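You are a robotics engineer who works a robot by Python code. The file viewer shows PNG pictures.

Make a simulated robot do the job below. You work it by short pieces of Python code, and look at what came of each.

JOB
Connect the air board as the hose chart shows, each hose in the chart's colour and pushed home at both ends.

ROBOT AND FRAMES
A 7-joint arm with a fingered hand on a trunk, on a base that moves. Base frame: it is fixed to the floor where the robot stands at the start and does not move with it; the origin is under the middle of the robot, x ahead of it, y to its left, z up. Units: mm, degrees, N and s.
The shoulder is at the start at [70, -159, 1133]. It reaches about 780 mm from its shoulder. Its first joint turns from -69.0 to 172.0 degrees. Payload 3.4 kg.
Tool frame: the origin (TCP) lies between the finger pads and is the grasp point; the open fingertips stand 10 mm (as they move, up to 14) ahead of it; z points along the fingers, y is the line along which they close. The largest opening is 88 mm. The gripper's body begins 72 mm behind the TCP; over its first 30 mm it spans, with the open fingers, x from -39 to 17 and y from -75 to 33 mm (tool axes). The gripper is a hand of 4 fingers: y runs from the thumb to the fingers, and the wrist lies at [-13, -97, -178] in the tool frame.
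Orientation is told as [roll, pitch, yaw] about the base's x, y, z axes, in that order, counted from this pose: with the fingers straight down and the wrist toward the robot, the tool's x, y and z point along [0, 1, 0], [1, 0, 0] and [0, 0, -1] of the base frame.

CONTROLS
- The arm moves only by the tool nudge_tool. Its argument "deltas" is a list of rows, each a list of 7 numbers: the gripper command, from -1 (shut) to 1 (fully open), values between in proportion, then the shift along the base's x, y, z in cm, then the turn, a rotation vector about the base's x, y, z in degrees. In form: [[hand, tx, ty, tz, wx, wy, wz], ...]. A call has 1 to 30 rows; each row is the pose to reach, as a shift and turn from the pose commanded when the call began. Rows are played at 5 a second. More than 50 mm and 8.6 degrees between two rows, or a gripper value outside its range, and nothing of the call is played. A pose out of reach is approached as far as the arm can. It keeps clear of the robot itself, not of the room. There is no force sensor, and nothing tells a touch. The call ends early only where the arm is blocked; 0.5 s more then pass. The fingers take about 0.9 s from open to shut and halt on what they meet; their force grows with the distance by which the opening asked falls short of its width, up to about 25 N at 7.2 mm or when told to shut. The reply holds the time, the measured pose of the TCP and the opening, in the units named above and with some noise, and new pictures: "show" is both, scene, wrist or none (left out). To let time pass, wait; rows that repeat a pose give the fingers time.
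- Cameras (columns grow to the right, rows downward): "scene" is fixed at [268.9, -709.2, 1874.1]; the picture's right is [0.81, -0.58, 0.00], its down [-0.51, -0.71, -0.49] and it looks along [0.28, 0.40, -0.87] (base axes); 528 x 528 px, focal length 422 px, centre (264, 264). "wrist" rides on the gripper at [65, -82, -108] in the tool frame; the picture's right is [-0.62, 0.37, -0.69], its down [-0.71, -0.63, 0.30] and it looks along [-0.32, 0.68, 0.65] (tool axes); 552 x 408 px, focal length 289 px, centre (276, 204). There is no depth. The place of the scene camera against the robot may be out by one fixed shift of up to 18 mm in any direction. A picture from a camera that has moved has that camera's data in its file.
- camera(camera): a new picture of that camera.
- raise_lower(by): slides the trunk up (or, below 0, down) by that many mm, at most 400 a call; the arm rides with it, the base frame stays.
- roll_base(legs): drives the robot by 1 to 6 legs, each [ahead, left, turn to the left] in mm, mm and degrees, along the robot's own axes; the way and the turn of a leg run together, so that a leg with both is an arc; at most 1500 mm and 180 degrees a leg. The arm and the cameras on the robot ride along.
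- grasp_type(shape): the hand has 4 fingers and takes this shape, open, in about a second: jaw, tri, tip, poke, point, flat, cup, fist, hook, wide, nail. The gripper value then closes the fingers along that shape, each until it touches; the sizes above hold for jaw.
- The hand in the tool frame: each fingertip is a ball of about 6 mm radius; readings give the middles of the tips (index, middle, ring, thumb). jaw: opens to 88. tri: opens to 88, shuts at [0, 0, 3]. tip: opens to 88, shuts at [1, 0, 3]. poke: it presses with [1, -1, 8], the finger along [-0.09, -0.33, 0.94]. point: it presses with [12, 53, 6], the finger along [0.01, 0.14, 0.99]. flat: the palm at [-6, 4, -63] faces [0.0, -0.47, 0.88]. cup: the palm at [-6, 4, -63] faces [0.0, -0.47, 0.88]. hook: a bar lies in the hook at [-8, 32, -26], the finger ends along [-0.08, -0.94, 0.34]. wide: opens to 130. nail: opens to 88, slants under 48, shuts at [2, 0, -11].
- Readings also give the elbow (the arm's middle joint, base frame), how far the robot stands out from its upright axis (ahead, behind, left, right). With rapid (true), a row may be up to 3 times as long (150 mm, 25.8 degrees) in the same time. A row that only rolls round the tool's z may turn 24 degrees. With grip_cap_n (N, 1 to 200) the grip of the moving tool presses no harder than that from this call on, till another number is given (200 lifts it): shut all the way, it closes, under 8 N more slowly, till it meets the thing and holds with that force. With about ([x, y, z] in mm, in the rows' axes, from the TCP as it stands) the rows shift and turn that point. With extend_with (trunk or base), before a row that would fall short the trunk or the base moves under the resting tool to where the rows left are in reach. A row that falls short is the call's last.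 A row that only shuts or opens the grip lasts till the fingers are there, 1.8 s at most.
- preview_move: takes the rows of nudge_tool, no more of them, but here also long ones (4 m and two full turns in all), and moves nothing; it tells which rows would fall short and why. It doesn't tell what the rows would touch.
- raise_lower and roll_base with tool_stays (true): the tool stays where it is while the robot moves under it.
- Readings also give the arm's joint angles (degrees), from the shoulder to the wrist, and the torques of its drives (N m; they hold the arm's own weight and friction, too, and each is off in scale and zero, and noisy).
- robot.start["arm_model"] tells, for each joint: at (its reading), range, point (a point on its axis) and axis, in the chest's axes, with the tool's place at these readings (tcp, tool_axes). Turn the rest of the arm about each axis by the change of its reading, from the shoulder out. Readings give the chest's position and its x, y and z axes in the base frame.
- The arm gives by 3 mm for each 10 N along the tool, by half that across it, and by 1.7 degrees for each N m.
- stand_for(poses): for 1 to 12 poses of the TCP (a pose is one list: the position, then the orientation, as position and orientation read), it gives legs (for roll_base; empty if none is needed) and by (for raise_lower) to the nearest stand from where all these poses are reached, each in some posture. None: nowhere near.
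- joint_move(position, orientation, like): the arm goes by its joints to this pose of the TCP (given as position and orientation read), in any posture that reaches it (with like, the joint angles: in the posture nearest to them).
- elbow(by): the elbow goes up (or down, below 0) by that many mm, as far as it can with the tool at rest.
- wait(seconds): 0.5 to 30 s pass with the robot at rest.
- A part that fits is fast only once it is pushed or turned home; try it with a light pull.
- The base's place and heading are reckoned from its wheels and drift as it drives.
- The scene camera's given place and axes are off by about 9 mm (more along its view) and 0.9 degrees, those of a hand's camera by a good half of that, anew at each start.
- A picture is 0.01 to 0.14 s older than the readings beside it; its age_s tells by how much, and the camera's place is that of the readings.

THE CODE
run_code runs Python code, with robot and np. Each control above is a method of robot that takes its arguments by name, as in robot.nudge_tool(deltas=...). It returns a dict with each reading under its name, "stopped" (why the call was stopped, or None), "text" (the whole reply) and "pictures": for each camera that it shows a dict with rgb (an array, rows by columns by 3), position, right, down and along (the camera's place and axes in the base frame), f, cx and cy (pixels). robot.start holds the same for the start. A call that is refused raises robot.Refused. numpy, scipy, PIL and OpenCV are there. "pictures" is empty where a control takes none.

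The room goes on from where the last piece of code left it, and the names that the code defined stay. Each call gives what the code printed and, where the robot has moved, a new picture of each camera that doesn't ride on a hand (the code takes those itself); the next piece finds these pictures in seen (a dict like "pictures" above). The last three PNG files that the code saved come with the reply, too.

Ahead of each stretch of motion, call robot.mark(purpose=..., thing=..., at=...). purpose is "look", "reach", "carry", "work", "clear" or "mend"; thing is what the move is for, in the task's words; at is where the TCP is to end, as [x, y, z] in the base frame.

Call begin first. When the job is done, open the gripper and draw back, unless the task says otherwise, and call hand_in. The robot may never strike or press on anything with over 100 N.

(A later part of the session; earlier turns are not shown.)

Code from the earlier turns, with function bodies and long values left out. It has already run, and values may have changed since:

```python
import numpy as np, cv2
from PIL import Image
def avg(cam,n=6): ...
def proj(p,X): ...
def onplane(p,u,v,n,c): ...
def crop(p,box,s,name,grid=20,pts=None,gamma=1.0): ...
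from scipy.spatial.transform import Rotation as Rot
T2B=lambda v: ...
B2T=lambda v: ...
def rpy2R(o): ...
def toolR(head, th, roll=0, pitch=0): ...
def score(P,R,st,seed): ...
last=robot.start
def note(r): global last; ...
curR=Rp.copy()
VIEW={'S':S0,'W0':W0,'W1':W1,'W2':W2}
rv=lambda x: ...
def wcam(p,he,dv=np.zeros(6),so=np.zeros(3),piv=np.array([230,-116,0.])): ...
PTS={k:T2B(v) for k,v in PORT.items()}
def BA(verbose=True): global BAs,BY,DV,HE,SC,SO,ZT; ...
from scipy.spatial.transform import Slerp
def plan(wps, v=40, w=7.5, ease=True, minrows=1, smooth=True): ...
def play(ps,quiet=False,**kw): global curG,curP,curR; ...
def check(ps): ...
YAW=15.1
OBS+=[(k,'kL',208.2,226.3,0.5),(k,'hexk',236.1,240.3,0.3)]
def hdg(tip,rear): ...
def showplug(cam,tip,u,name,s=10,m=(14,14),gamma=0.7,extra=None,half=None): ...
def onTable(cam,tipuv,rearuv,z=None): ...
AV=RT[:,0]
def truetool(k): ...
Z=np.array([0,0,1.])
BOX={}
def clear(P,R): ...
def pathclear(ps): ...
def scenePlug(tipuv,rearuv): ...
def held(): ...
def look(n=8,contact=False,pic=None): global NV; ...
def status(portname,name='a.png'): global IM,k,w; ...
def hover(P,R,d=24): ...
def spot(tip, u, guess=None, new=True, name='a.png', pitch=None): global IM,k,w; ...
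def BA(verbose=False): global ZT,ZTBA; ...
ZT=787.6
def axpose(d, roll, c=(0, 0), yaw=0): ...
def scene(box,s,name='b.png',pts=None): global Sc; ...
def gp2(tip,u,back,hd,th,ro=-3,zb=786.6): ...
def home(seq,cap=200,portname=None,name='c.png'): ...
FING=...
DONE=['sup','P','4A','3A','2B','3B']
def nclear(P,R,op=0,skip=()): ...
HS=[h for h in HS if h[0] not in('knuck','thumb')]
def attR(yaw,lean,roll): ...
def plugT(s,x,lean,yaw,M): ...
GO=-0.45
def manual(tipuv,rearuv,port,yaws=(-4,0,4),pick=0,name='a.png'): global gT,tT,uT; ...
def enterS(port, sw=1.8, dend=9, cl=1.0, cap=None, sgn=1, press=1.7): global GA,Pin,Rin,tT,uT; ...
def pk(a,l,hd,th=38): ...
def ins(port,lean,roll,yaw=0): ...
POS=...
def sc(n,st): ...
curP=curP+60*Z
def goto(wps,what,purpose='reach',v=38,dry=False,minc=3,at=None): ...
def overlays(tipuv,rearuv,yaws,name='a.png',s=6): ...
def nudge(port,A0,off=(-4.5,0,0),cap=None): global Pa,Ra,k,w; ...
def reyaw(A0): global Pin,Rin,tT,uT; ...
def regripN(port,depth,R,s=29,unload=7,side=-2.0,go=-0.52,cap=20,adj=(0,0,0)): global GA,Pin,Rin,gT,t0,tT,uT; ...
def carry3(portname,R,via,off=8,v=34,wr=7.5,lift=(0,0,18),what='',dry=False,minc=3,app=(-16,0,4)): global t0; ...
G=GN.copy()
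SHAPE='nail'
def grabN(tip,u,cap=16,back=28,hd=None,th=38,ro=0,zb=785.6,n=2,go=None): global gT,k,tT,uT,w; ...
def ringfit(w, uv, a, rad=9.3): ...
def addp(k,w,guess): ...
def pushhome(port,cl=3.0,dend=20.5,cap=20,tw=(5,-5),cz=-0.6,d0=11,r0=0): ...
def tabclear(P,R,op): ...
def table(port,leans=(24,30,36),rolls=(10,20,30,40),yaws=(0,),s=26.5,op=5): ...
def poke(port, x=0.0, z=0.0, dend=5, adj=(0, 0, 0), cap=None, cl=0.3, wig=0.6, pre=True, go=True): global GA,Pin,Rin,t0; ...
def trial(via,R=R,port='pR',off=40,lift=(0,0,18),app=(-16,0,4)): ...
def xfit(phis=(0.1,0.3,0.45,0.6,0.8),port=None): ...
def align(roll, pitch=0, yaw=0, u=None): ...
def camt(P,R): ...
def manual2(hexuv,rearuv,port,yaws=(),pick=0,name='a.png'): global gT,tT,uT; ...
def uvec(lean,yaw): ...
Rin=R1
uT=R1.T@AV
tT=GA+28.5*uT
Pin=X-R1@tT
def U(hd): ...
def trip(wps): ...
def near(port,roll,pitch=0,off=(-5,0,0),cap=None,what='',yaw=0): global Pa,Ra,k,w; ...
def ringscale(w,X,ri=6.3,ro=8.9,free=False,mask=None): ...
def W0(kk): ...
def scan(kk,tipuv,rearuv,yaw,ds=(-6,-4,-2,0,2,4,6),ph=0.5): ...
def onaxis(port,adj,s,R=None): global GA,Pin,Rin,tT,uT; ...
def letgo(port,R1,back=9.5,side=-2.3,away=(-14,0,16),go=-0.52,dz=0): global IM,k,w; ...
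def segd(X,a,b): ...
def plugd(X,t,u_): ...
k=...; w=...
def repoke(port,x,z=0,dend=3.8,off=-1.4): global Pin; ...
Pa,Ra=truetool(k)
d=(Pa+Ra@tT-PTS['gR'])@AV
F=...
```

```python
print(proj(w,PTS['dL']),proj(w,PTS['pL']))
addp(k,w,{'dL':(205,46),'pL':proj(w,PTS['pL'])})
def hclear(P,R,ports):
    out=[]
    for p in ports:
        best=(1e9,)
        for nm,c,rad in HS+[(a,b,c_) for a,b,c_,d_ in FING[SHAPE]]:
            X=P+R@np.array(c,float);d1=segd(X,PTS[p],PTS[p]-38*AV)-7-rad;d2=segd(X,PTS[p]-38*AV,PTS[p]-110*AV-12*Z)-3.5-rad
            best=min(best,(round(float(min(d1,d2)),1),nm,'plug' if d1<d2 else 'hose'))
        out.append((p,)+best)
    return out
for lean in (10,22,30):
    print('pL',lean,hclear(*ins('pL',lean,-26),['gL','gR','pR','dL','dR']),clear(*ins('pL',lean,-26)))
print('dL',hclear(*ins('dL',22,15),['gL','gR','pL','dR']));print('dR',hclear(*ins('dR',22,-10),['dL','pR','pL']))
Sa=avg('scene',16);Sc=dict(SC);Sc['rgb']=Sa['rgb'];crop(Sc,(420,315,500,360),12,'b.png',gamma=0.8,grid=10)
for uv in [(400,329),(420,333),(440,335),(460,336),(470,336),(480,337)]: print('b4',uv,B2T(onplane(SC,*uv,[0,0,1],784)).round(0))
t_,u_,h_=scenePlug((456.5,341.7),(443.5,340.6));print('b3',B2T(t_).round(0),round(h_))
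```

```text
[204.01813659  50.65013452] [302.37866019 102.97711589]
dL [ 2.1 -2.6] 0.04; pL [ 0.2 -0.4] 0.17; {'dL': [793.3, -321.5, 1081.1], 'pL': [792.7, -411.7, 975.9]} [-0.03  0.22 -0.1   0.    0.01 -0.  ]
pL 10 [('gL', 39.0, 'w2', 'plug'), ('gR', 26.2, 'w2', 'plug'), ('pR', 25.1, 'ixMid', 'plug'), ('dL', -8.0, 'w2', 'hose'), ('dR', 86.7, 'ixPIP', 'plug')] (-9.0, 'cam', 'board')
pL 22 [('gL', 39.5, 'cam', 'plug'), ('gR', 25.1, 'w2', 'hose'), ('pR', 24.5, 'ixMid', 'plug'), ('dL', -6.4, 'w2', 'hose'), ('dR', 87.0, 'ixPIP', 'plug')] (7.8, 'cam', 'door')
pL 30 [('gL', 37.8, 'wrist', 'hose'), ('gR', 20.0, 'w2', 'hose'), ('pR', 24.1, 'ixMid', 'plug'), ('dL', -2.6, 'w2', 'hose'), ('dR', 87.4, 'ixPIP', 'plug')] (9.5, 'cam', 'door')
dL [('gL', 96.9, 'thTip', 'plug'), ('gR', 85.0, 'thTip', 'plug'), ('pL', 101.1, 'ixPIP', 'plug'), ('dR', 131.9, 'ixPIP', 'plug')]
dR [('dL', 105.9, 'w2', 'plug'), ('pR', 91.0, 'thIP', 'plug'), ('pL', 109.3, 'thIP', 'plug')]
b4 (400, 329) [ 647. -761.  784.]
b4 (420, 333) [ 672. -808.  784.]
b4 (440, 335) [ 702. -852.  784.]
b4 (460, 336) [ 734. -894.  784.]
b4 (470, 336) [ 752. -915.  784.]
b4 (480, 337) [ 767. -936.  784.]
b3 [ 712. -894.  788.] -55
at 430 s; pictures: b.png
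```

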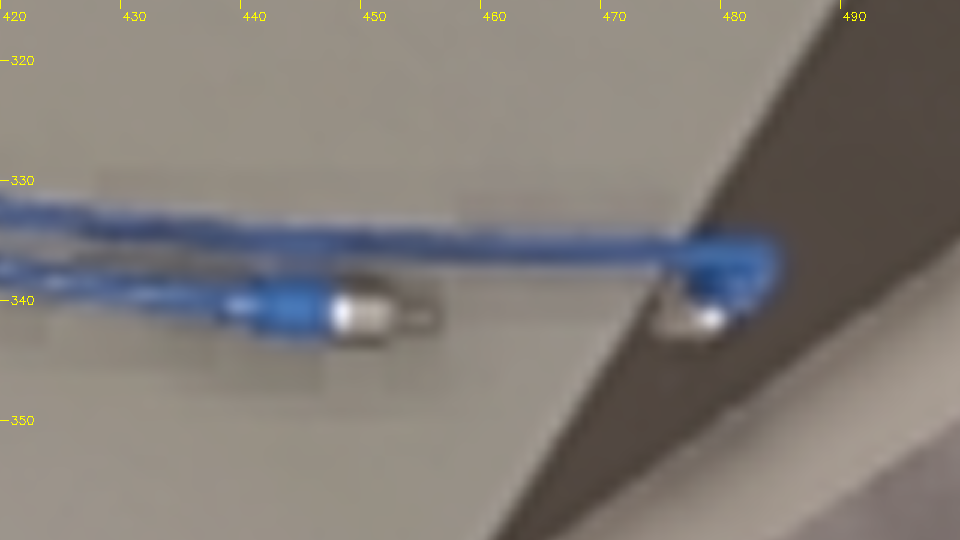

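```python
def hosepose(a,l,hd,th=10,z=785):
    R=toolR(hd,th,0);return T2B([a,l,z])-R@G,R
POS['h1']=hosepose(745,-905,-63);POS['h1u']=hosepose(735,-900,-66,10,850);POS['h2']=hosepose(570,-800,-90)
POS['b4P']=pk(560,-895,-90);POS['b3F']=pk(712,-894,-55);POS['pL']=ins('pL',15,-26);POS['dR']=ins('dR',24,-5);POS['dL']=ins('dL',24,10);POS['r4F']=pk(571,-79,70)
seeds=[np.array([110.,20,10,97,68,63,15]),np.array([80.,60,50,110,0,70,-40]),np.array([90.,30,40,110,-20,70,-60]),np.array([60.,30,20,70,60,60,60])]
def sc2(n,st): return max((score(*POS[n],st,s) for s in (seeds[0],seeds[3])),key=lambda x:x[0])
ns=['h1','h2','b4P','b3F','pL','dR','r4F','dL']
print(ns)
for l0 in (-400,-480,-560):
  for h0 in (-10,10,25):
    for zc in (1205,1130):
        print(l0,h0,zc,[int(round(sc2(n,(190,l0,h0,zc))[0])) for n in ns])
print({k_:v for k_,v in last.items() if k_ not in('text','pictures')})
crop(Sc,(80,290,420,528),3,'b.png',gamma=0.8,grid=20)
```

```text
['h1', 'h2', 'b4P', 'b3F', 'pL', 'dR', 'r4F', 'dL']
-400 -10 1205 [-137, 31, 24, -16, -225, 21, -74, -79]
-400 -10 1130 [-99, 31, 33, 25, -153, 21, -56, -107]
-400 10 1205 [-103, 42, 42, 27, 14, 36, 8, 25]
-400 10 1130 [-68, 37, 39, 46, 13, 29, 8, 23]
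-400 25 1205 [-98, 46, 47, 35, 23, 25, 14, 34]
-400 25 1130 [-59, 29, 44, 52, 21, 16, 16, 28]
-480 -10 1205 [-103, 35, 32, 9, -309, 9, -221, -175]
-480 -10 1130 [-65, 32, 30, 35, -754, 9, -243, -437]
-480 10 1205 [-59, 44, 41, 38, -102, 29, -105, 9]
-480 10 1130 [-24, 38, 38, 46, -24, 26, -52, 6]
-480 25 1205 [-42, 48, 47, 48, 14, 33, 6, 28]
-480 25 1130 [-1, 28, 42, 50, 12, 25, 9, 21]
-560 -10 1205 [-81, 35, 29, 15, -461, -103, -354, -470]
-560 -10 1130 [-45, 32, 28, 30, -410, -118, -430, -435]
-560 10 1205 [-31, 45, 39, 43, -95, 20, -225, -93]
-560 10 1130 [6, 39, 36, 41, -186, 18, -171, -126]
-560 25 1205 [-9, 48, 45, 49, -21, 28, -96, 11]
-560 25 1130 [28, 40, 40, 45, -10, 23, -85, -9]
{'stopped': None, 'clock': 429.7, 'position': [811.8, -89.8, 993.6], 'orientation': [38.1, 20.8, -71.4], 'finger_gap': 22.5, 'shape': 'nail', 'fingertips': [[2.3, 17.0, -11.1], [-6.7, -3.1, -40.2], [-21.0, -5.5, -46.6], [1.3, -17.7, -10.9]], 'joint angles': [112.5, 45.8, 53.4, 110.9, 59.8, 73.7, 2.7], 'joint torques': [11.37, -1.1, 4.77, -1.25, -0.35, 0.17, -0.1], 'elbow': [601.0, -340.3, 1266.3], "joints allow a turn about the tool's z of": [260.0, -330.0], 'trunk travel left (down, up)': [-822.0, 18.0], 'robot x, y, heading': [225.6, -115.0, 20.5], 'stands out': [561.0, 258.0, 254.0, 420.0], 'chest position': [229.5, -115.8, 1201.8], 'chest axes': [[0.9391, 0.3436, -0.0007], [-0.3436, 0.9391, 0.0013], [0.0011, -0.001, 1.0]]}
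at 430 s; pictures: b.png
```

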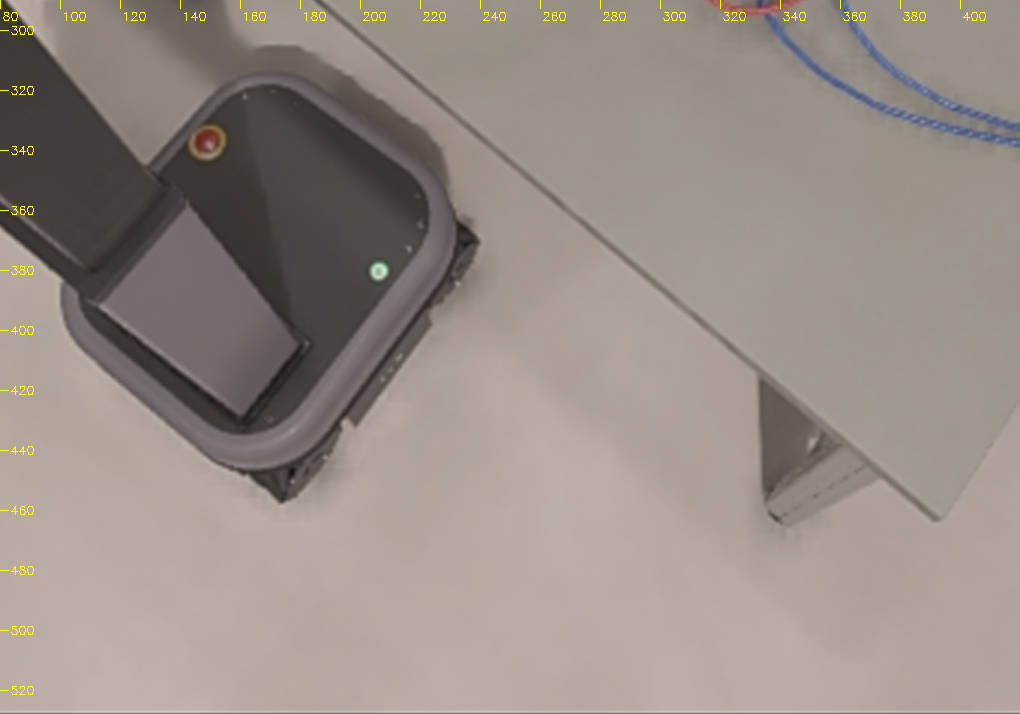

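```python
print('leg',B2T(onplane(SC,340,463,[0,0,1],20)).round(0),B2T(onplane(SC,335,455,[0,0,1],20)).round(0),'base corners',[B2T(onplane(SC,*uv,[0,0,1],z)).round(0) for uv,z in (((239,370),60),((174,457),60))])
tb3=T2B([712,-894,ZT]);ub3=U(-58)
for hp,hd_,th_ in (((751,-916),-50,30),((751,-916),-50,38),((751,-916),-58,38),((751,-916),-42,38),((751,-916),-63,30)):
    P_,R_=hosepose(*hp,hd_,th_);POS['h1']=(P_,R_)
    d=sorted((round(float(plugd(P_+R_@(np.array(c,float)+[0,sg*3,0]),tb3,ub3)-rad),1),nm) for nm,c,rad,sg in FING[SHAPE])[:2]
    print(hp,hd_,th_,d,hclear(P_,R_,['cR']),clear(P_,R_),[int(round(sc2('h1',(190,l0,h0,zc))[0])) for l0,h0,zc in ((-400,25,1205),(-400,25,1150),(-430,25,1205),(-430,30,1205),(-430,30,1150),(-460,32,1205))])
ns=['b4P','b3F','pL','dR','r4F','dL']
for s_ in ((190,-400,25,1150),(190,-430,25,1205),(190,-430,30,1205),(190,-430,30,1150),(190,-460,32,1205),(190,-430,36,1180),(190,-460,40,1180)):
    print(s_,[int(round(sc2(n,s_)[0])) for n in ns])
```

```text
leg [ 403. -883.   20.] [ 414. -851.   20.] base corners [array([ 413., -338.,   60.]), array([  -5., -374.,   60.])]
(751, -916) -50 30 [(-1.8, 'ringPIP'), (13.3, 'midPIP')] [('cR', 70.6, 'wrist', 'plug')] (26.6, 'wrist', 'disc') [-30, 11, -7, -9, 24, 15]
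(751, -916) -50 38 [(-2.9, 'ringPIP'), (12.0, 'midPIP')] [('cR', 65.2, 'wrist', 'plug')] (31.6, 'wrist', 'disc') [-15, 20, 4, 8, 30, 21]
(751, -916) -58 38 [(-6.1, 'ringPIP'), (8.6, 'midPIP')] [('cR', 66.6, 'wrist', 'plug')] (23.4, 'wrist', 'board') [-42, -4, -22, -18, 18, 1]
(751, -916) -42 38 [(2.3, 'ringPIP'), (15.9, 'midPIP')] [('cR', 67.6, 'wrist', 'hose')] (43.8, 'wrist', 'disc') [8, 30, 21, 22, 39, 31]
(751, -916) -63 30 [(-4.5, 'ringPIP'), (8.1, 'midPIP')] [('cR', 76.6, 'wrist', 'plug')] (16.4, 'wrist', 'board') [-68, -33, -47, -46, -8, -27]
(190, -400, 25, 1150) [44, 49, 22, 18, 16, 29]
(190, -430, 25, 1205) [48, 41, 20, 29, 12, 32]
(190, -430, 30, 1205) [50, 42, 22, 23, 15, 33]
(190, -430, 30, 1150) [45, 53, 21, 16, 16, 28]
(190, -460, 32, 1205) [50, 47, 20, 25, 13, 32]
(190, -430, 36, 1180) [49, 49, 24, 13, 18, 32]
(190, -460, 40, 1180) [45, 51, 23, 13, 19, 31]
at 430 s; pictures: none, as the robot has not moved
```

```python
P1,R1=hosepose(751,-916,-44,38)
wps=[(T2B([722,-305,1030]),attR(0,38,14),GO),(T2B([655,-420,1085]),toolR(-18,38,4),GO),(T2B([585,-560,1095]),toolR(-42,38,0),GO)]
ps=goto(wps,'overhanging end of the blue hose from 4A',at=P1)
print(B2T(last['elbow']).round(0),last['robot x, y, heading'],last['stands out'])
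```

```text
11 rows (66.9, 'thenar', 'door') (24.0, 'ixTip', 'gR') every row is in reach
t 433.7 tcp [ 583.6 -560.6 1094.7] err [-1.4 -0.6 -0.3] 0.5 gap 24.3 q [161, 1, -24, 129, 109, 45, 6]
[ 388. -325. 1455.] [225.6, -115.0, 20.5] [430.0, 258.0, 254.0, 451.0]
at 434 s; pictures: scene
```

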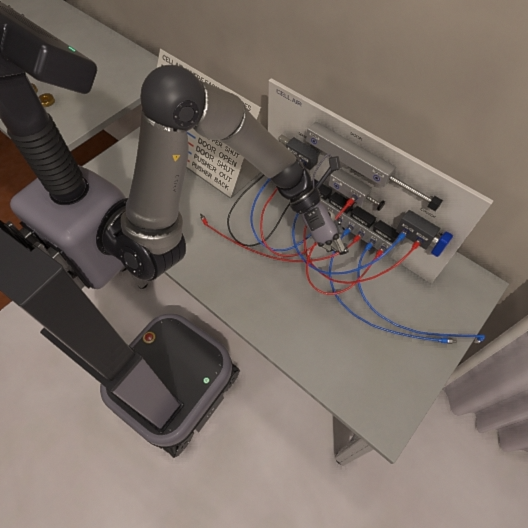

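```python
scene((160,130,420,310),4,'b.png');Sbefore=dict(Sc)
x0,y0,h0=last['robot x, y, heading'];tg=T2B([188,-430,0]);dth=27+YAW-h0;th=np.radians(dth)
Rb=Rot.from_euler('z',h0,degrees=True).as_matrix()[:2,:2]
V=np.array([[np.sin(th),-(1-np.cos(th))],[1-np.cos(th),np.sin(th)]])/th
leg=np.linalg.solve(V,Rb.T@(tg[:2]-[x0,y0]));print(leg,dth)
Rz=rv([0,0,dth]);Pn=Rz@(curP-[x0,y0,0])+tg;print(B2T(Pn).round(0),clear(Pn,Rz@curR))
rel=(curP-np.array(last['position']),curR@rpy2R(last['orientation']).T)
robot.mark(purpose='reach',thing='overhanging end of the blue hose from 4A',at=[float(x) for x in P1])
r=note(robot.roll_base(legs=[[float(leg[0]),float(leg[1]),float(dth)]]));print(r['text'][:700])
x1,y1,h1=r['robot x, y, heading'];Rz=rv([0,0,h1-h0]);curP=Rz@(curP-[x0,y0,0])+[x1,y1,0];curR=Rz@curR;CURST=2
print(B2T(curP).round(1),B2T(r['position']).round(1),np.degrees(Rot.from_matrix(curR@rpy2R(r['orientation']).T).magnitude()))
k,w=look(8);Image.fromarray(cv2.resize(w['rgb'],None,fx=1.8,fy=1.8,interpolation=cv2.INTER_CUBIC)).save('c.png')
print({p:proj(w,PTS[p]).round(1).tolist() for p in ('cL','cR','dR','pR','pL','4B')})
```

```text
[ -72.88300667 -251.396403  ] 21.6
[ 701. -647. 1095.] (108.6, 'thenar', 'doorrod')
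clock: 436.0
position: [844.1, -429.6, 1095.7]
orientation: [37.8, 0.1, -93.6]
finger_gap: 24.3
shape: nail
fingertips: [[2.2, 18.5, -11.1], [-6.7, -3.1, -40.2], [-21.0, -5.5, -46.6], [1.3, -19.1, -11.3]]
joint angles: [161.0, 0.6, -23.6, 128.7, 108.9, 44.8, 6.3]
joint torques: [7.04, -2.32, -1.0, -3.47, -0.27, 0.35, -0.05]
elbow: [544.7, -364.2, 1456.3]
trunk travel left (down, up): [-822.0, 18.0]
robot x, y, heading: [291.9, -366.7, 43.2]
stands out: [430.0, 256.0, 252.0, 452.0]
chest position: [293.9, -365.3, 1198.2]
chest axes: [[0.7309, 0.6825, -0.0002], [-0.6825, 0.7309, 0.0019], [0.0015, -0.0013, 1.0]]
[ 703.3 -636.8 1095. ] [ 703.  -634.7 1095.7] 0.6404755830081377
{'cL': [138.0, 325.5], 'cR': [155.6, 280.3], 'dR': [-155.3, 668.3], 'pR': [-24.5, 722.9], 'pL': [-207.7, 1181.8], '4B': [145.3, 402.2]}
at 436 s; pictures: scene, b.png, c.png
```

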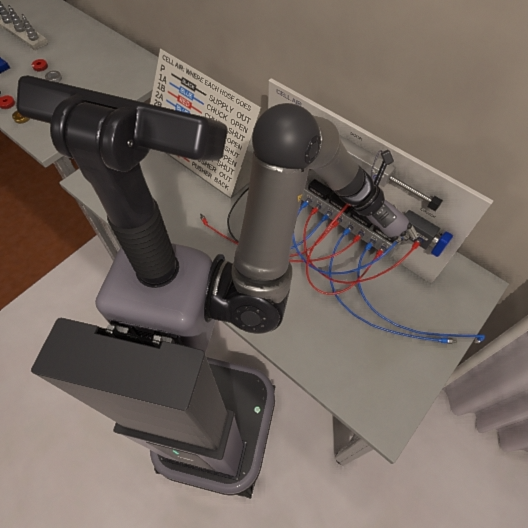

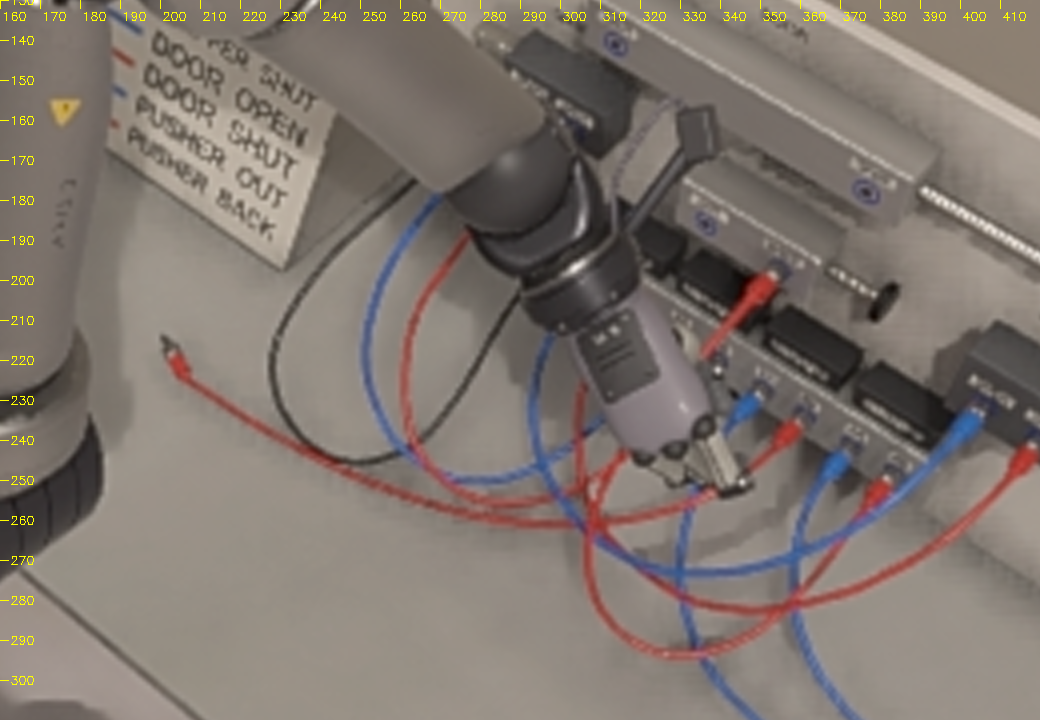

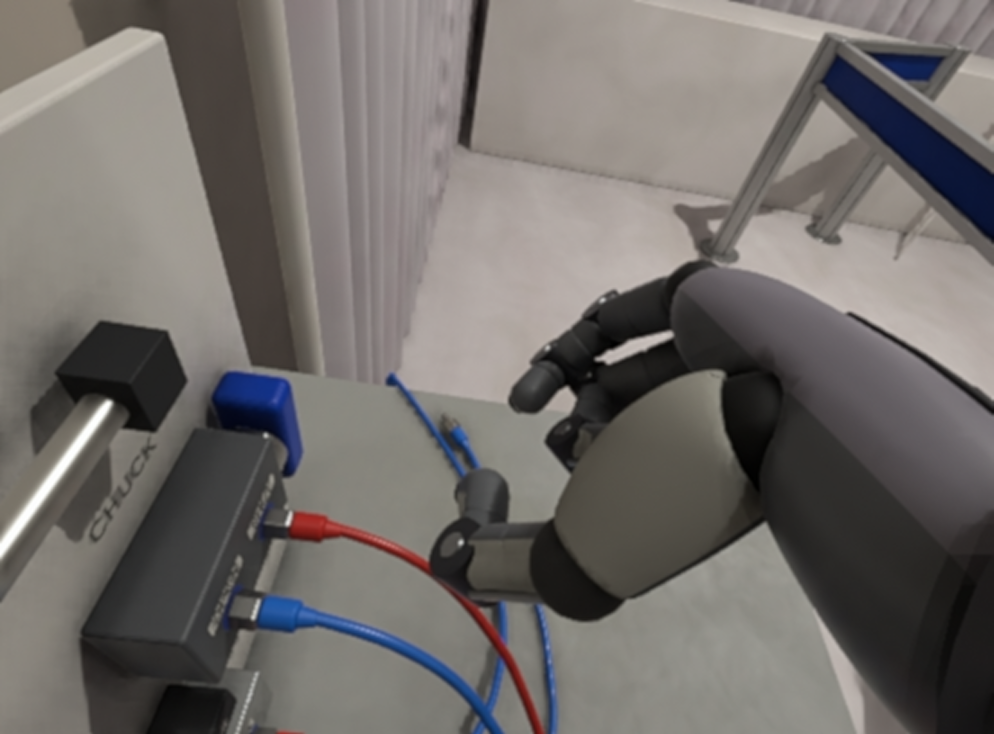

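```python
curP=(curP+np.array(r['position']))/2;curR=Rot.from_matrix([curR,rpy2R(r['orientation'])]).mean().as_matrix()
box=(110,265,200,365);im=crop(w,box,10,None,grid=10,gamma=0.6)
Image.fromarray(im).save('a.png')
crop(w,(200,195,280,275),10,'b.png',grid=10,gamma=0.8)
print(ringfit(w,np.array([131,338.]),790.8),ringfit(w,np.array([149,290.]),790.5))
```

```text
(array([129.74627548, 337.09792355]), np.float64(0.6262618514803828)) (array([148.28700004, 289.56920546]), np.float64(0.6252516831846225))
at 436 s; pictures: a.png, b.png
```

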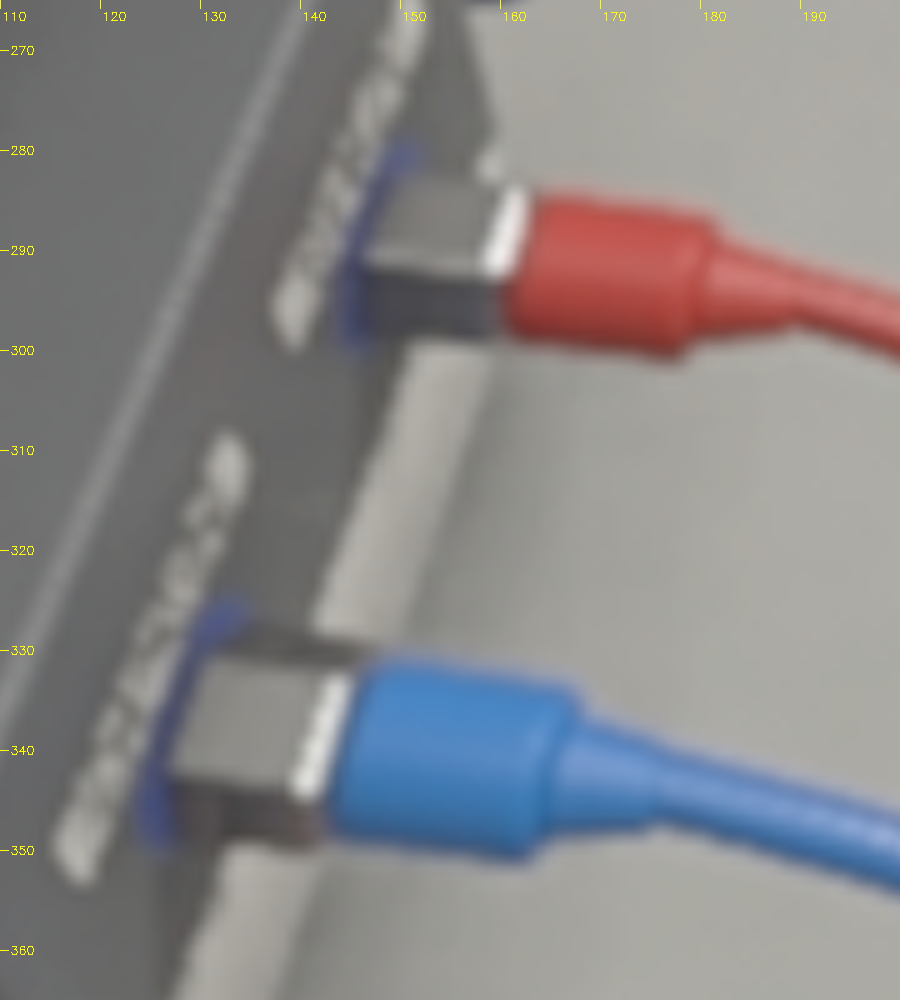

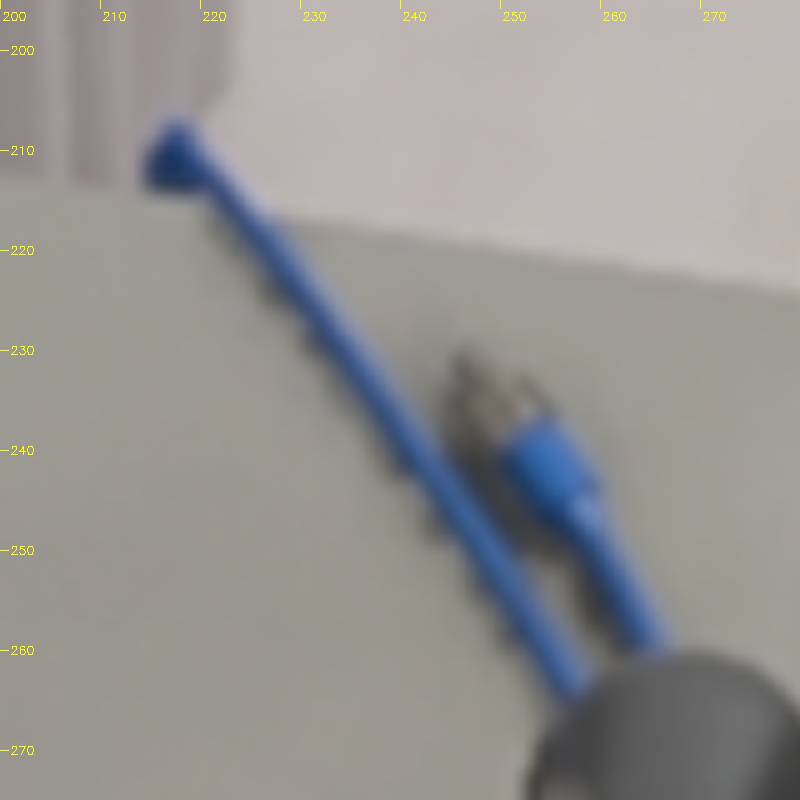

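```python
PORTS=['sup','P','1A','1B','2A','2B','3A','3B','4A','4B','cL','cR','gL','gR','pL','pR','dL','dR']
OLD={p:PTS[p].copy() for p in PORTS};BOX0={b:(np.array(lo,float),np.array(hi,float)) for b,(lo,hi) in BOX.items()}
OBS.append((k,'cL',129.7,337.2,0.6));OBS.append((k,'cR',148.3,289.6,0.6));BA()
def reanchor():
    lo_=np.array([B2T(OLD[p])[1] for p in PORTS]);D=np.array([B2T(PTS[p]-OLD[p]) for p in PORTS]);c=[np.polyfit(lo_,D[:,i],1) for i in range(3)]
    for b,(lo,hi) in BOX0.items():
        BOX[b]=tuple(x+np.array([np.polyval(c[i],(lo[1]+hi[1])/2) for i in range(3)]) for x in (lo,hi))
    print('shift at cL',D[PORTS.index('cL')].round(1),'at dL',D[PORTS.index('dL')].round(1),'yaw',round(BY,2),SO.round(1),DV[k].round(2))
reanchor()
wn=wcam(VIEW[k],HE,DV[k])
for uv in [(257,264),(245,245),(232,227),(225,217),(218.5,209)]: print(uv,B2T(onplane(wn,*uv,[0,0,1],784)).round(0))
print('edge',[B2T(onplane(wn,*uv,[0,0,1],780.5)).round(0) for uv in [(200,212.3),(240,217.8),(280,224.2)]])
tb3,ub3=onTable(wn,(246,231),(256.5,245.5));print(B2T(tb3).round(0),hdg(tb3,tb3-ub3))
```

```text
shift at cL [ 2.8  9.1 -0. ] at dL [ 1.8  9.2 -0. ] yaw 14.93 [-1.7  9.8  0.6 -0.6  7.3  0.2] [-0.01 -0.12  0.04 -0.01 -0.   -0.01]
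(257, 264) [ 692. -817.  784.]
(245, 245) [ 718. -852.  784.]
(232, 227) [ 747. -889.  784.]
(225, 217) [ 764. -910.  784.]
(218.5, 209) [ 780. -928.  784.]
edge [array([ 814., -915.,  780.]), array([ 736., -917.,  780.]), array([ 656., -916.,  780.])]
[ 720. -881.  788.] -51.71513191913458
at 436 s; pictures: none, as the robot has not moved
```

```python
P1,R1=hosepose(762,-907,-46,38)
print(sorted((round(float(plugd(P1+R1@(np.array(c,float)+[0,sg*3,0]),tb3,ub3)-rad),1),nm) for nm,c,rad,sg in FING[SHAPE])[:2],hclear(P1,R1,['cR']))
g1=-0.55
wps=[(T2B([715,-790,1030]),toolR(-32,38,0),g1),(T2B([738,-885,880]),toolR(-44,38,0),g1),(hover(P1,R1,30),R1,g1)]
ps=plan(wps,v=38);print(min(hclear(p,r,['cR'])[0][1:] for p,r,g in ps),check(ps+[(P1,R1,g1)]))
goto(wps,'overhanging end of the blue hose from 4A',at=P1)
k,w=look(8);Image.fromarray(cv2.resize(w['rgb'],None,fx=1.8,fy=1.8,interpolation=cv2.INTER_CUBIC)).save('c.png')
crop(w,(150,160,350,320),5,'a.png',grid=10,gamma=0.8,pts=proj(w,[T2B([762,-907,784]),tb3]));print(last['fingertips'])
```

```text
[(3.6, 'ringPIP'), (18.3, 'midPIP')] [('cR', 65.6, 'wrist', 'plug')]
(32.3, 'wrist', 'hose') every row is in reach
13 rows (18.0, 'wrist', 'disc') (69.1, 'thIP', 'disc') every row is in reach
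t 439.0 tcp [ 753.2 -897.7  799.3] err [-0.1  0.3  0.7] 0.5 gap 19.3 q [86, 49, -7, 54, 112, 43, 5]
[[2.2, 15.9, -10.3], [-7.0, -3.5, -39.4], [-20.6, -6.1, -46.4], [1.5, -16.3, -10.7]]
at 439 s; pictures: scene, c.png, a.png
```

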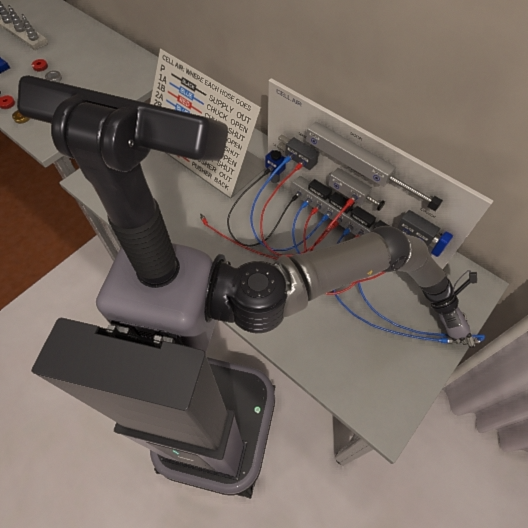

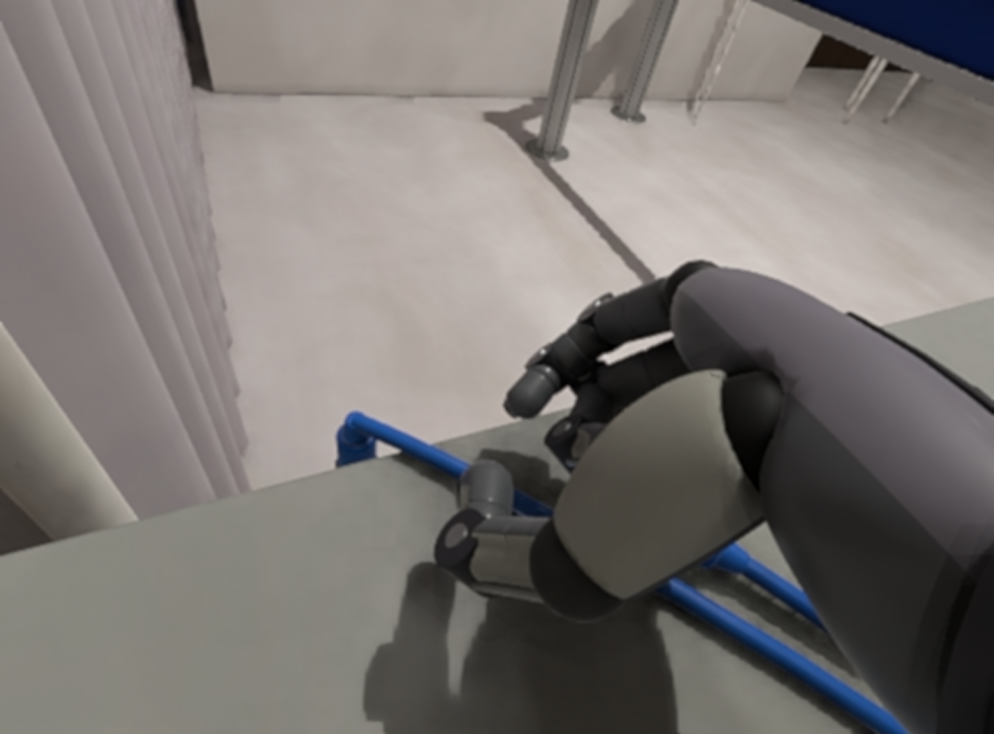

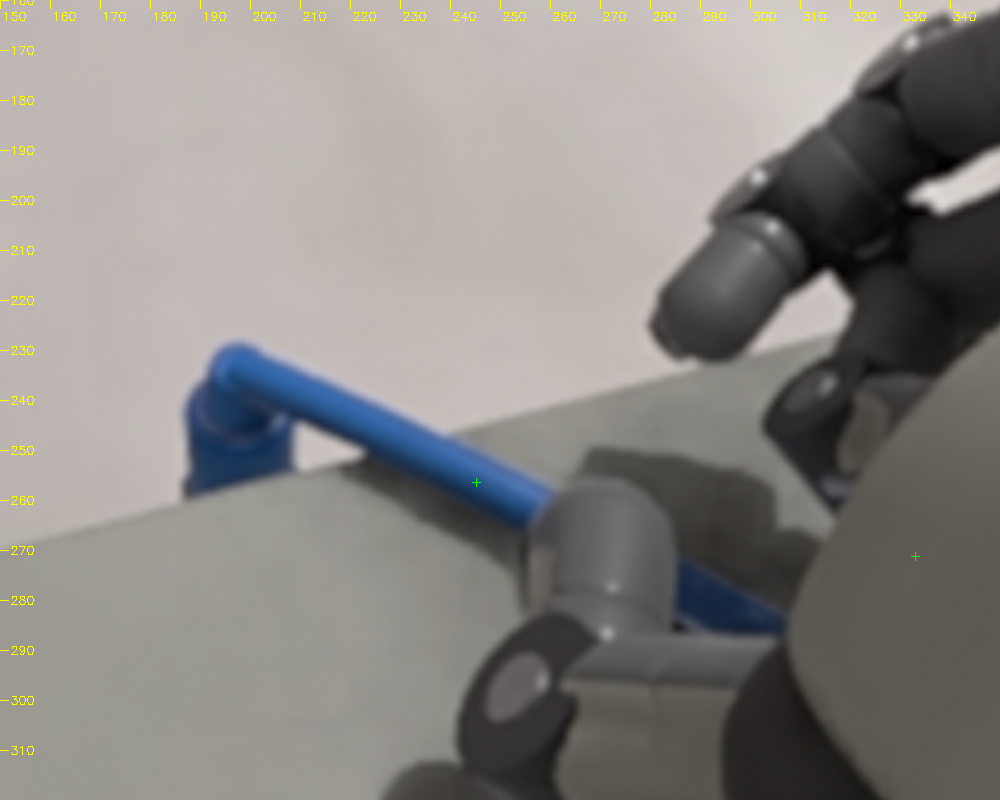

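```python
print([B2T(onplane(w,*uv,[0,0,1],784)).round(1) for uv in [(230,247.5),(245,255),(256,260.5),(300,282.5)]])
P1,R1=hosepose(762,-907.5,-47,38,784.8)
lay=[(P1+[0,0,40],R1,-1),(hosepose(752,-903,-49,36,880)+(-1,)),(hosepose(650,-885,-68,32,880)+(-1,)),(hosepose(575,-850,-84,32,852)+(-1,)),(hosepose(570,-828,-86,34,818)+(-1,)),(hosepose(570,-803,-86,36,788)+(-1,))]
ps=plan([(P1,R1,-1)]+lay,v=30);print(len(ps),pathclear(ps),min(hclear(p,r,['cR'])[0][1:] for p,r,g in ps),check(ps))
r=play([(P1+(curP-P1)*0.5*Z-R1[:,2]*[1,1,0]*6,R1,g1),(P1+[0,0,3.5],R1,-0.6),(P1,R1,-0.6),(P1,R1,-1)],quiet=True,grip_cap_n=10)
f=np.array(r['fingertips']);print(f[0],f[3],np.linalg.norm(f[0]-f[3]),r['finger_gap'],B2T(np.array(r['position'])-curP).round(1))
k,w=look(6);crop(w,(170,160,370,320),5,'a.png',grid=10,gamma=0.7)
```

```text
[array([ 768.3, -915.1,  784. ]), array([ 761.8, -907.9,  784. ]), array([ 757.2, -902.7,  784. ]), array([ 739.3, -882.6,  784. ])]
15 (10.4, 'wrist', 'disc') (8.2, 'wrist', 'hose') every row is in reach
[  2.8   4.  -10.7] [  1.5  -9.3 -10.7] 13.363382805263045 0.2 [-1.7  1.6  3.6]
at 443 s; pictures: scene, a.png
```

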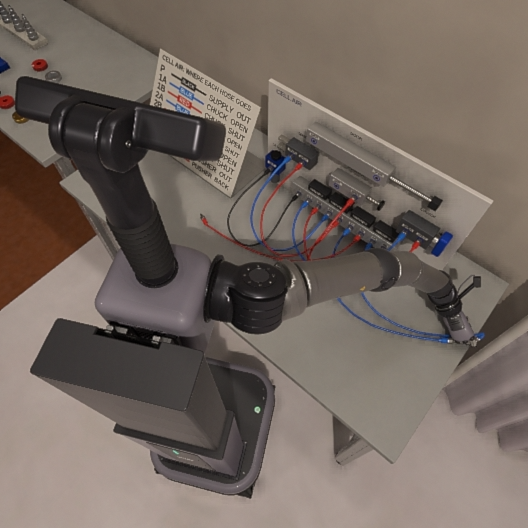

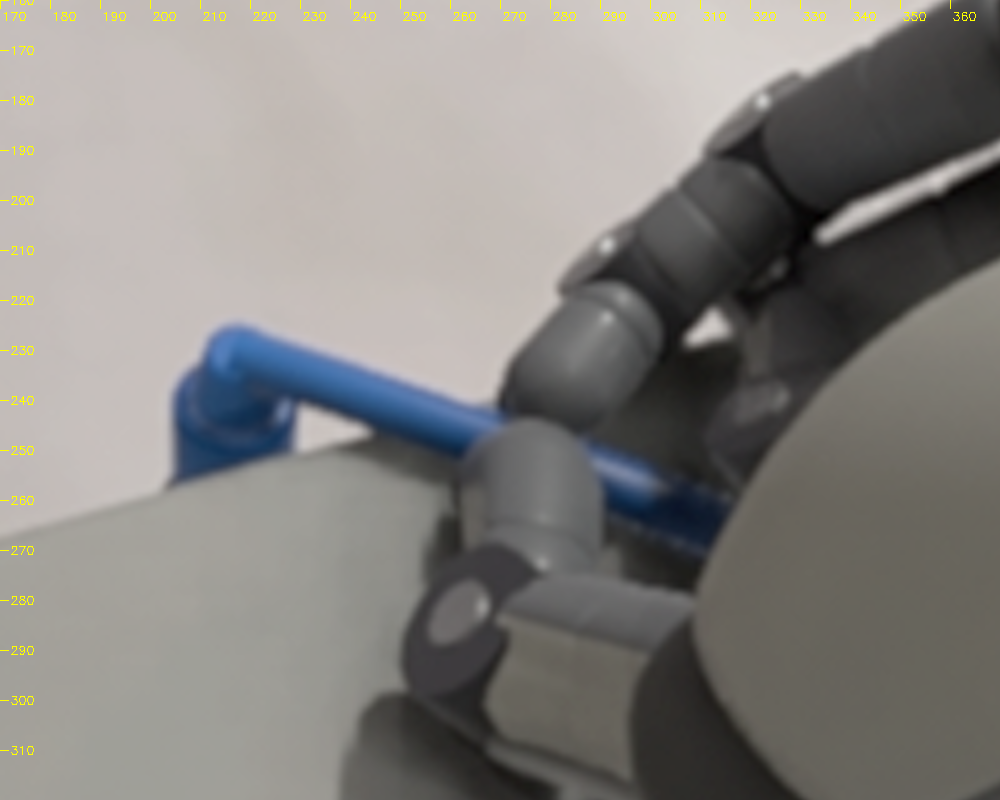

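```python
robot.mark(purpose='carry',thing='overhanging end of the blue hose from 4A, onto the table',at=[float(x) for x in hosepose(570,-803,-86,36,788)[0]])
r=play([(P1+[0,0,8],R1,-1),(P1+[0,0,16],R1,-1),(P1+[0,0,26],R1,-1)],quiet=True)
f=np.array(r['fingertips']);print(f[0],f[3],np.linalg.norm(f[0]-f[3]),r['finger_gap'],B2T(np.array(r['position'])-curP).round(1))
k,w=look(6);crop(w,(170,160,370,320),5,'a.png',grid=10,gamma=0.7)
```

```text
[  2.8   4.  -10.7] [  1.6  -9.3 -10.8] 13.35440002396214 0.2 [-1.4  2.3 -0.1]
at 446 s; pictures: scene, a.png
```

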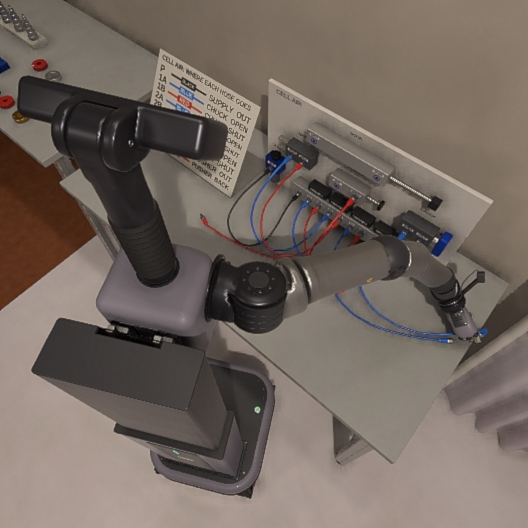

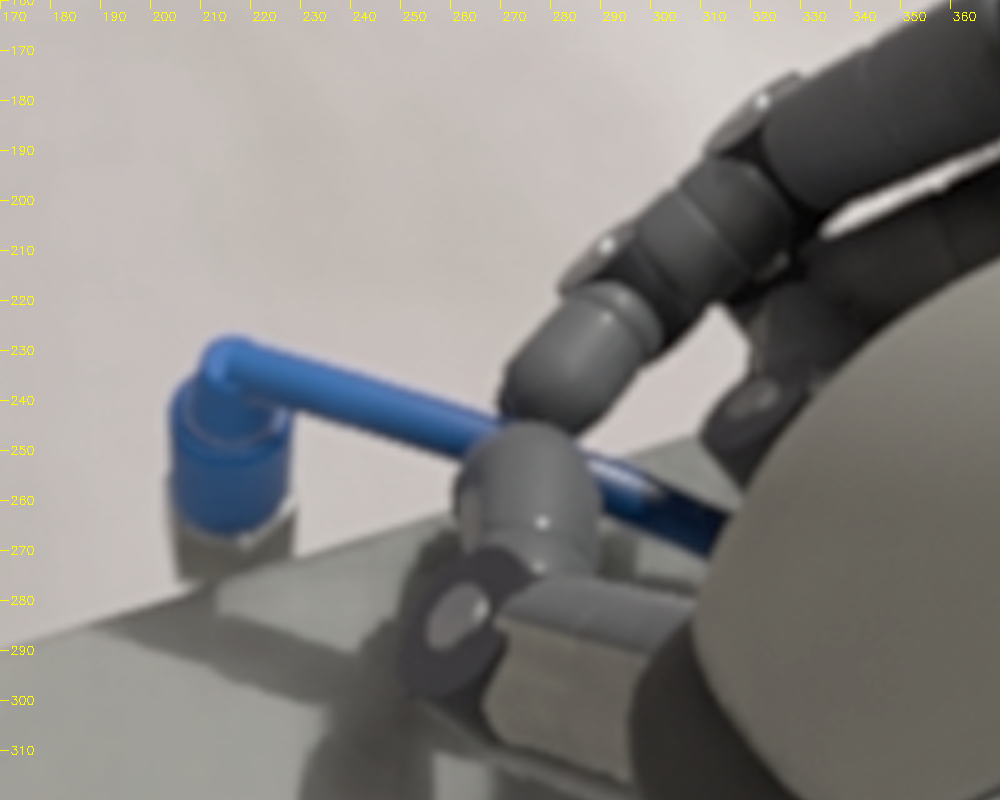

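```python
lay=[(hosepose(757,-908,-48,36,858)+(-1,)),(hosepose(650,-900,-64,32,866)+(-1,)),(hosepose(575,-856,-82,32,852)+(-1,)),(hosepose(570,-832,-85,34,822)+(-1,)),(hosepose(570,-812,-86,36,802)+(-1,)),(hosepose(570,-796,-86,36,789.5)+(-1,))]
ps=plan(lay,v=26);tx=check(ps);print(len(ps),pathclear(ps),min(hclear(p,r,['cR'])[0][1:] for p,r,g in ps),tx)
assert 'fall short' not in tx and pathclear(ps)[0]>10
play(ps)
k,w=look(6);Image.fromarray(cv2.resize(w['rgb'],None,fx=1.8,fy=1.8,interpolation=cv2.INTER_CUBIC)).save('c.png')
scene((300,230,500,420),4,'b.png')
```

```text
14 (12.1, 'wrist', 'disc') (5.4, 'wrist', 'hose') every row is in reach
t 449.7 tcp [ 569.6 -801.1  779.8] err [-0.8  0.5  0.5] 0.4 gap 0.2 q [99, 50, -8, 85, 122, 54, 38]
at 450 s; pictures: scene, c.png, b.png
```

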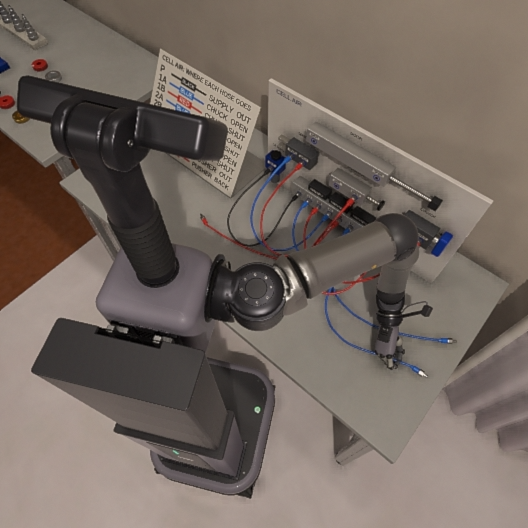

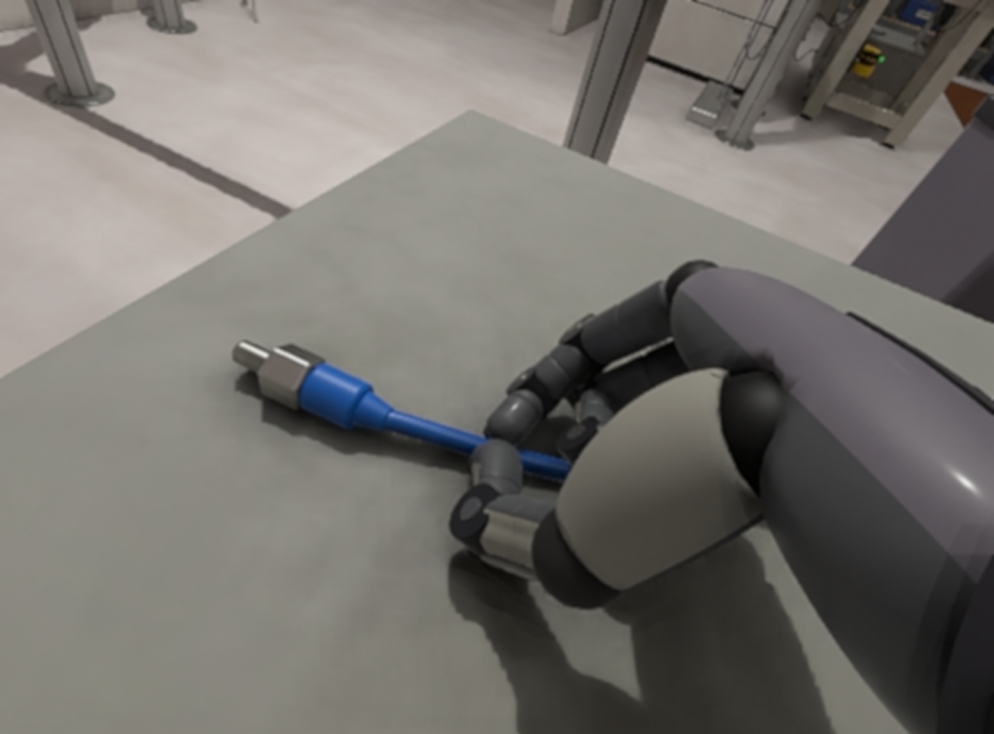

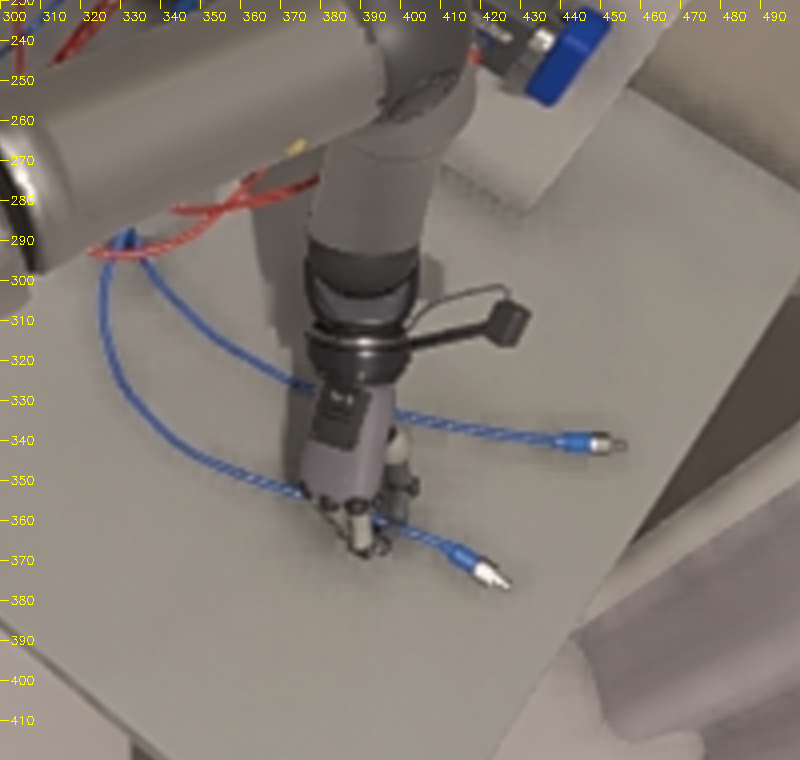

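```python
tip,u=spot(T2B([570,-878,ZT]),U(-90),guess=[(131,194.5),(199,224.5)],new=False,name='b.png')
hd=hdg(tip,tip-u);P,R=gp2(tip,u,30,hd,38,0)
robot.mark(purpose='reach',thing='free plug of the blue hose from 4A',at=[float(x) for x in P])
H=hover(P,R,22)
ps=[(curP,curR,-0.6),(curP+[0,0,3],curR,GO)]+[(curP+(H-curP)*a_+[0,0,z_],Slerp([0,1],Rot.from_matrix([curR,R]))(a_).as_matrix(),GO) for a_,z_ in ((0.25,8),(0.7,4),(1,0))]
print(check(ps),min(hclear(p,r,['cR'])[0][1:] for p,r,g in ps));play(ps)
tip,u=spot(tip,u)
```

```text
plug [ 585.1 -874.7  787.6] hd -85.9 moved [15.1  3.3  0. ] fit 0.17 pitch 1.8
every row is in reach (0.8, 'wrist', 'hose')
t 452.0 tcp [ 582.5 -836.2  795.7] err [-0.2  1.1  1.8] 0.5 gap 23.8 q [104, 52, -14, 83, 123, 56, 34]
plug [ 579.7 -876.7  787.6] hd -101.0 moved [-5.4 -2.   0. ] fit 0.04 pitch 2.5
at 452 s; pictures: scene, b.png, a.png
```

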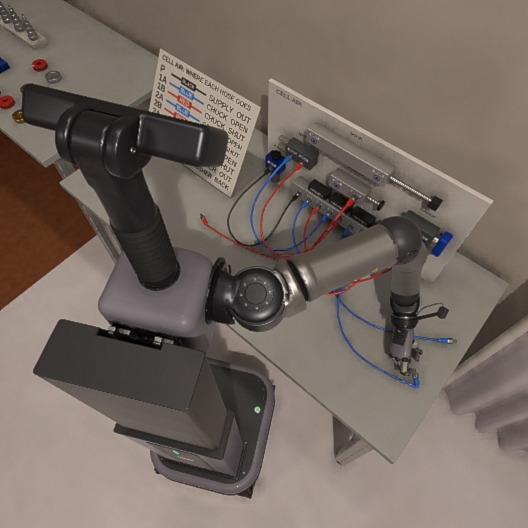

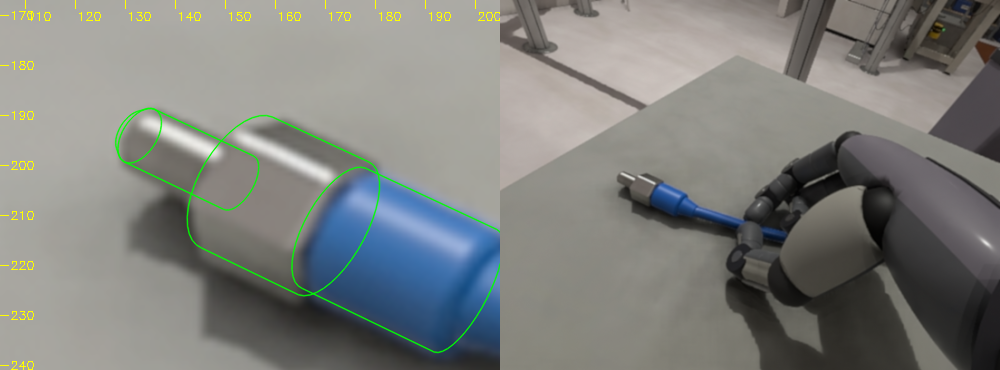

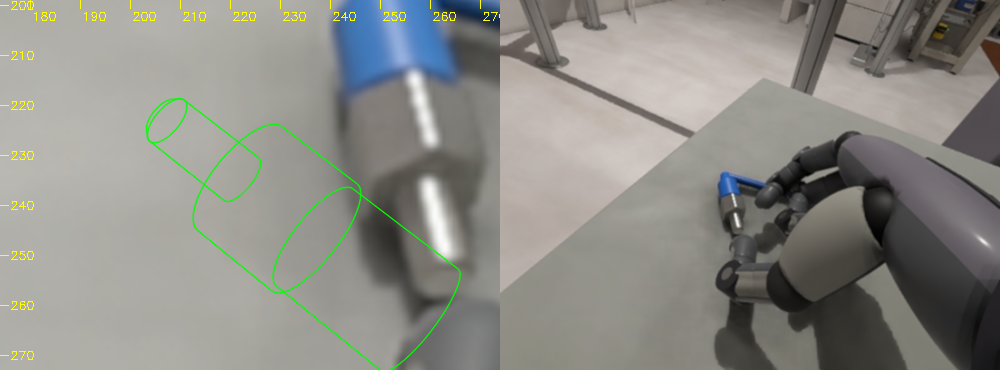

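```python
tip,u=spot(tip,u,guess=[(262.7,254),(252.5,203)],new=False,name='a.png')
crop(w,(200,160,350,290),6,'c.png',grid=10,gamma=0.8)
scene((300,260,480,420),5,'b.png')
print([B2T(onplane(w,*uv,[0,0,1],784.5)).round(0) for uv in [(251,195),(270,198),(290,204)]],[B2T(onplane(SC,*uv,[0,0,1],784)).round(0) for uv in [(337,300),(345,340),(370,365),(400,380),(416,386),(420,337),(440,340),(456.5,341.7)]])
```

```text
plug [ 581.8 -838.6  787.6] hd 39.8 moved [ 2.1 38.1  0. ] fit 0.3 pitch 4.5
[array([ 543., -868.,  784.]), array([ 538., -857.,  784.]), array([ 535., -843.,  784.])] [array([ 610., -572.,  784.]), array([ 528., -657.,  784.]), array([ 514., -745.,  784.]), array([ 531., -824.,  784.]), array([ 545., -863.,  784.]), array([ 666., -805.,  784.]), array([ 693., -850.,  784.]), array([ 718., -886.,  784.])]
at 452 s; pictures: a.png, c.png, b.png
```

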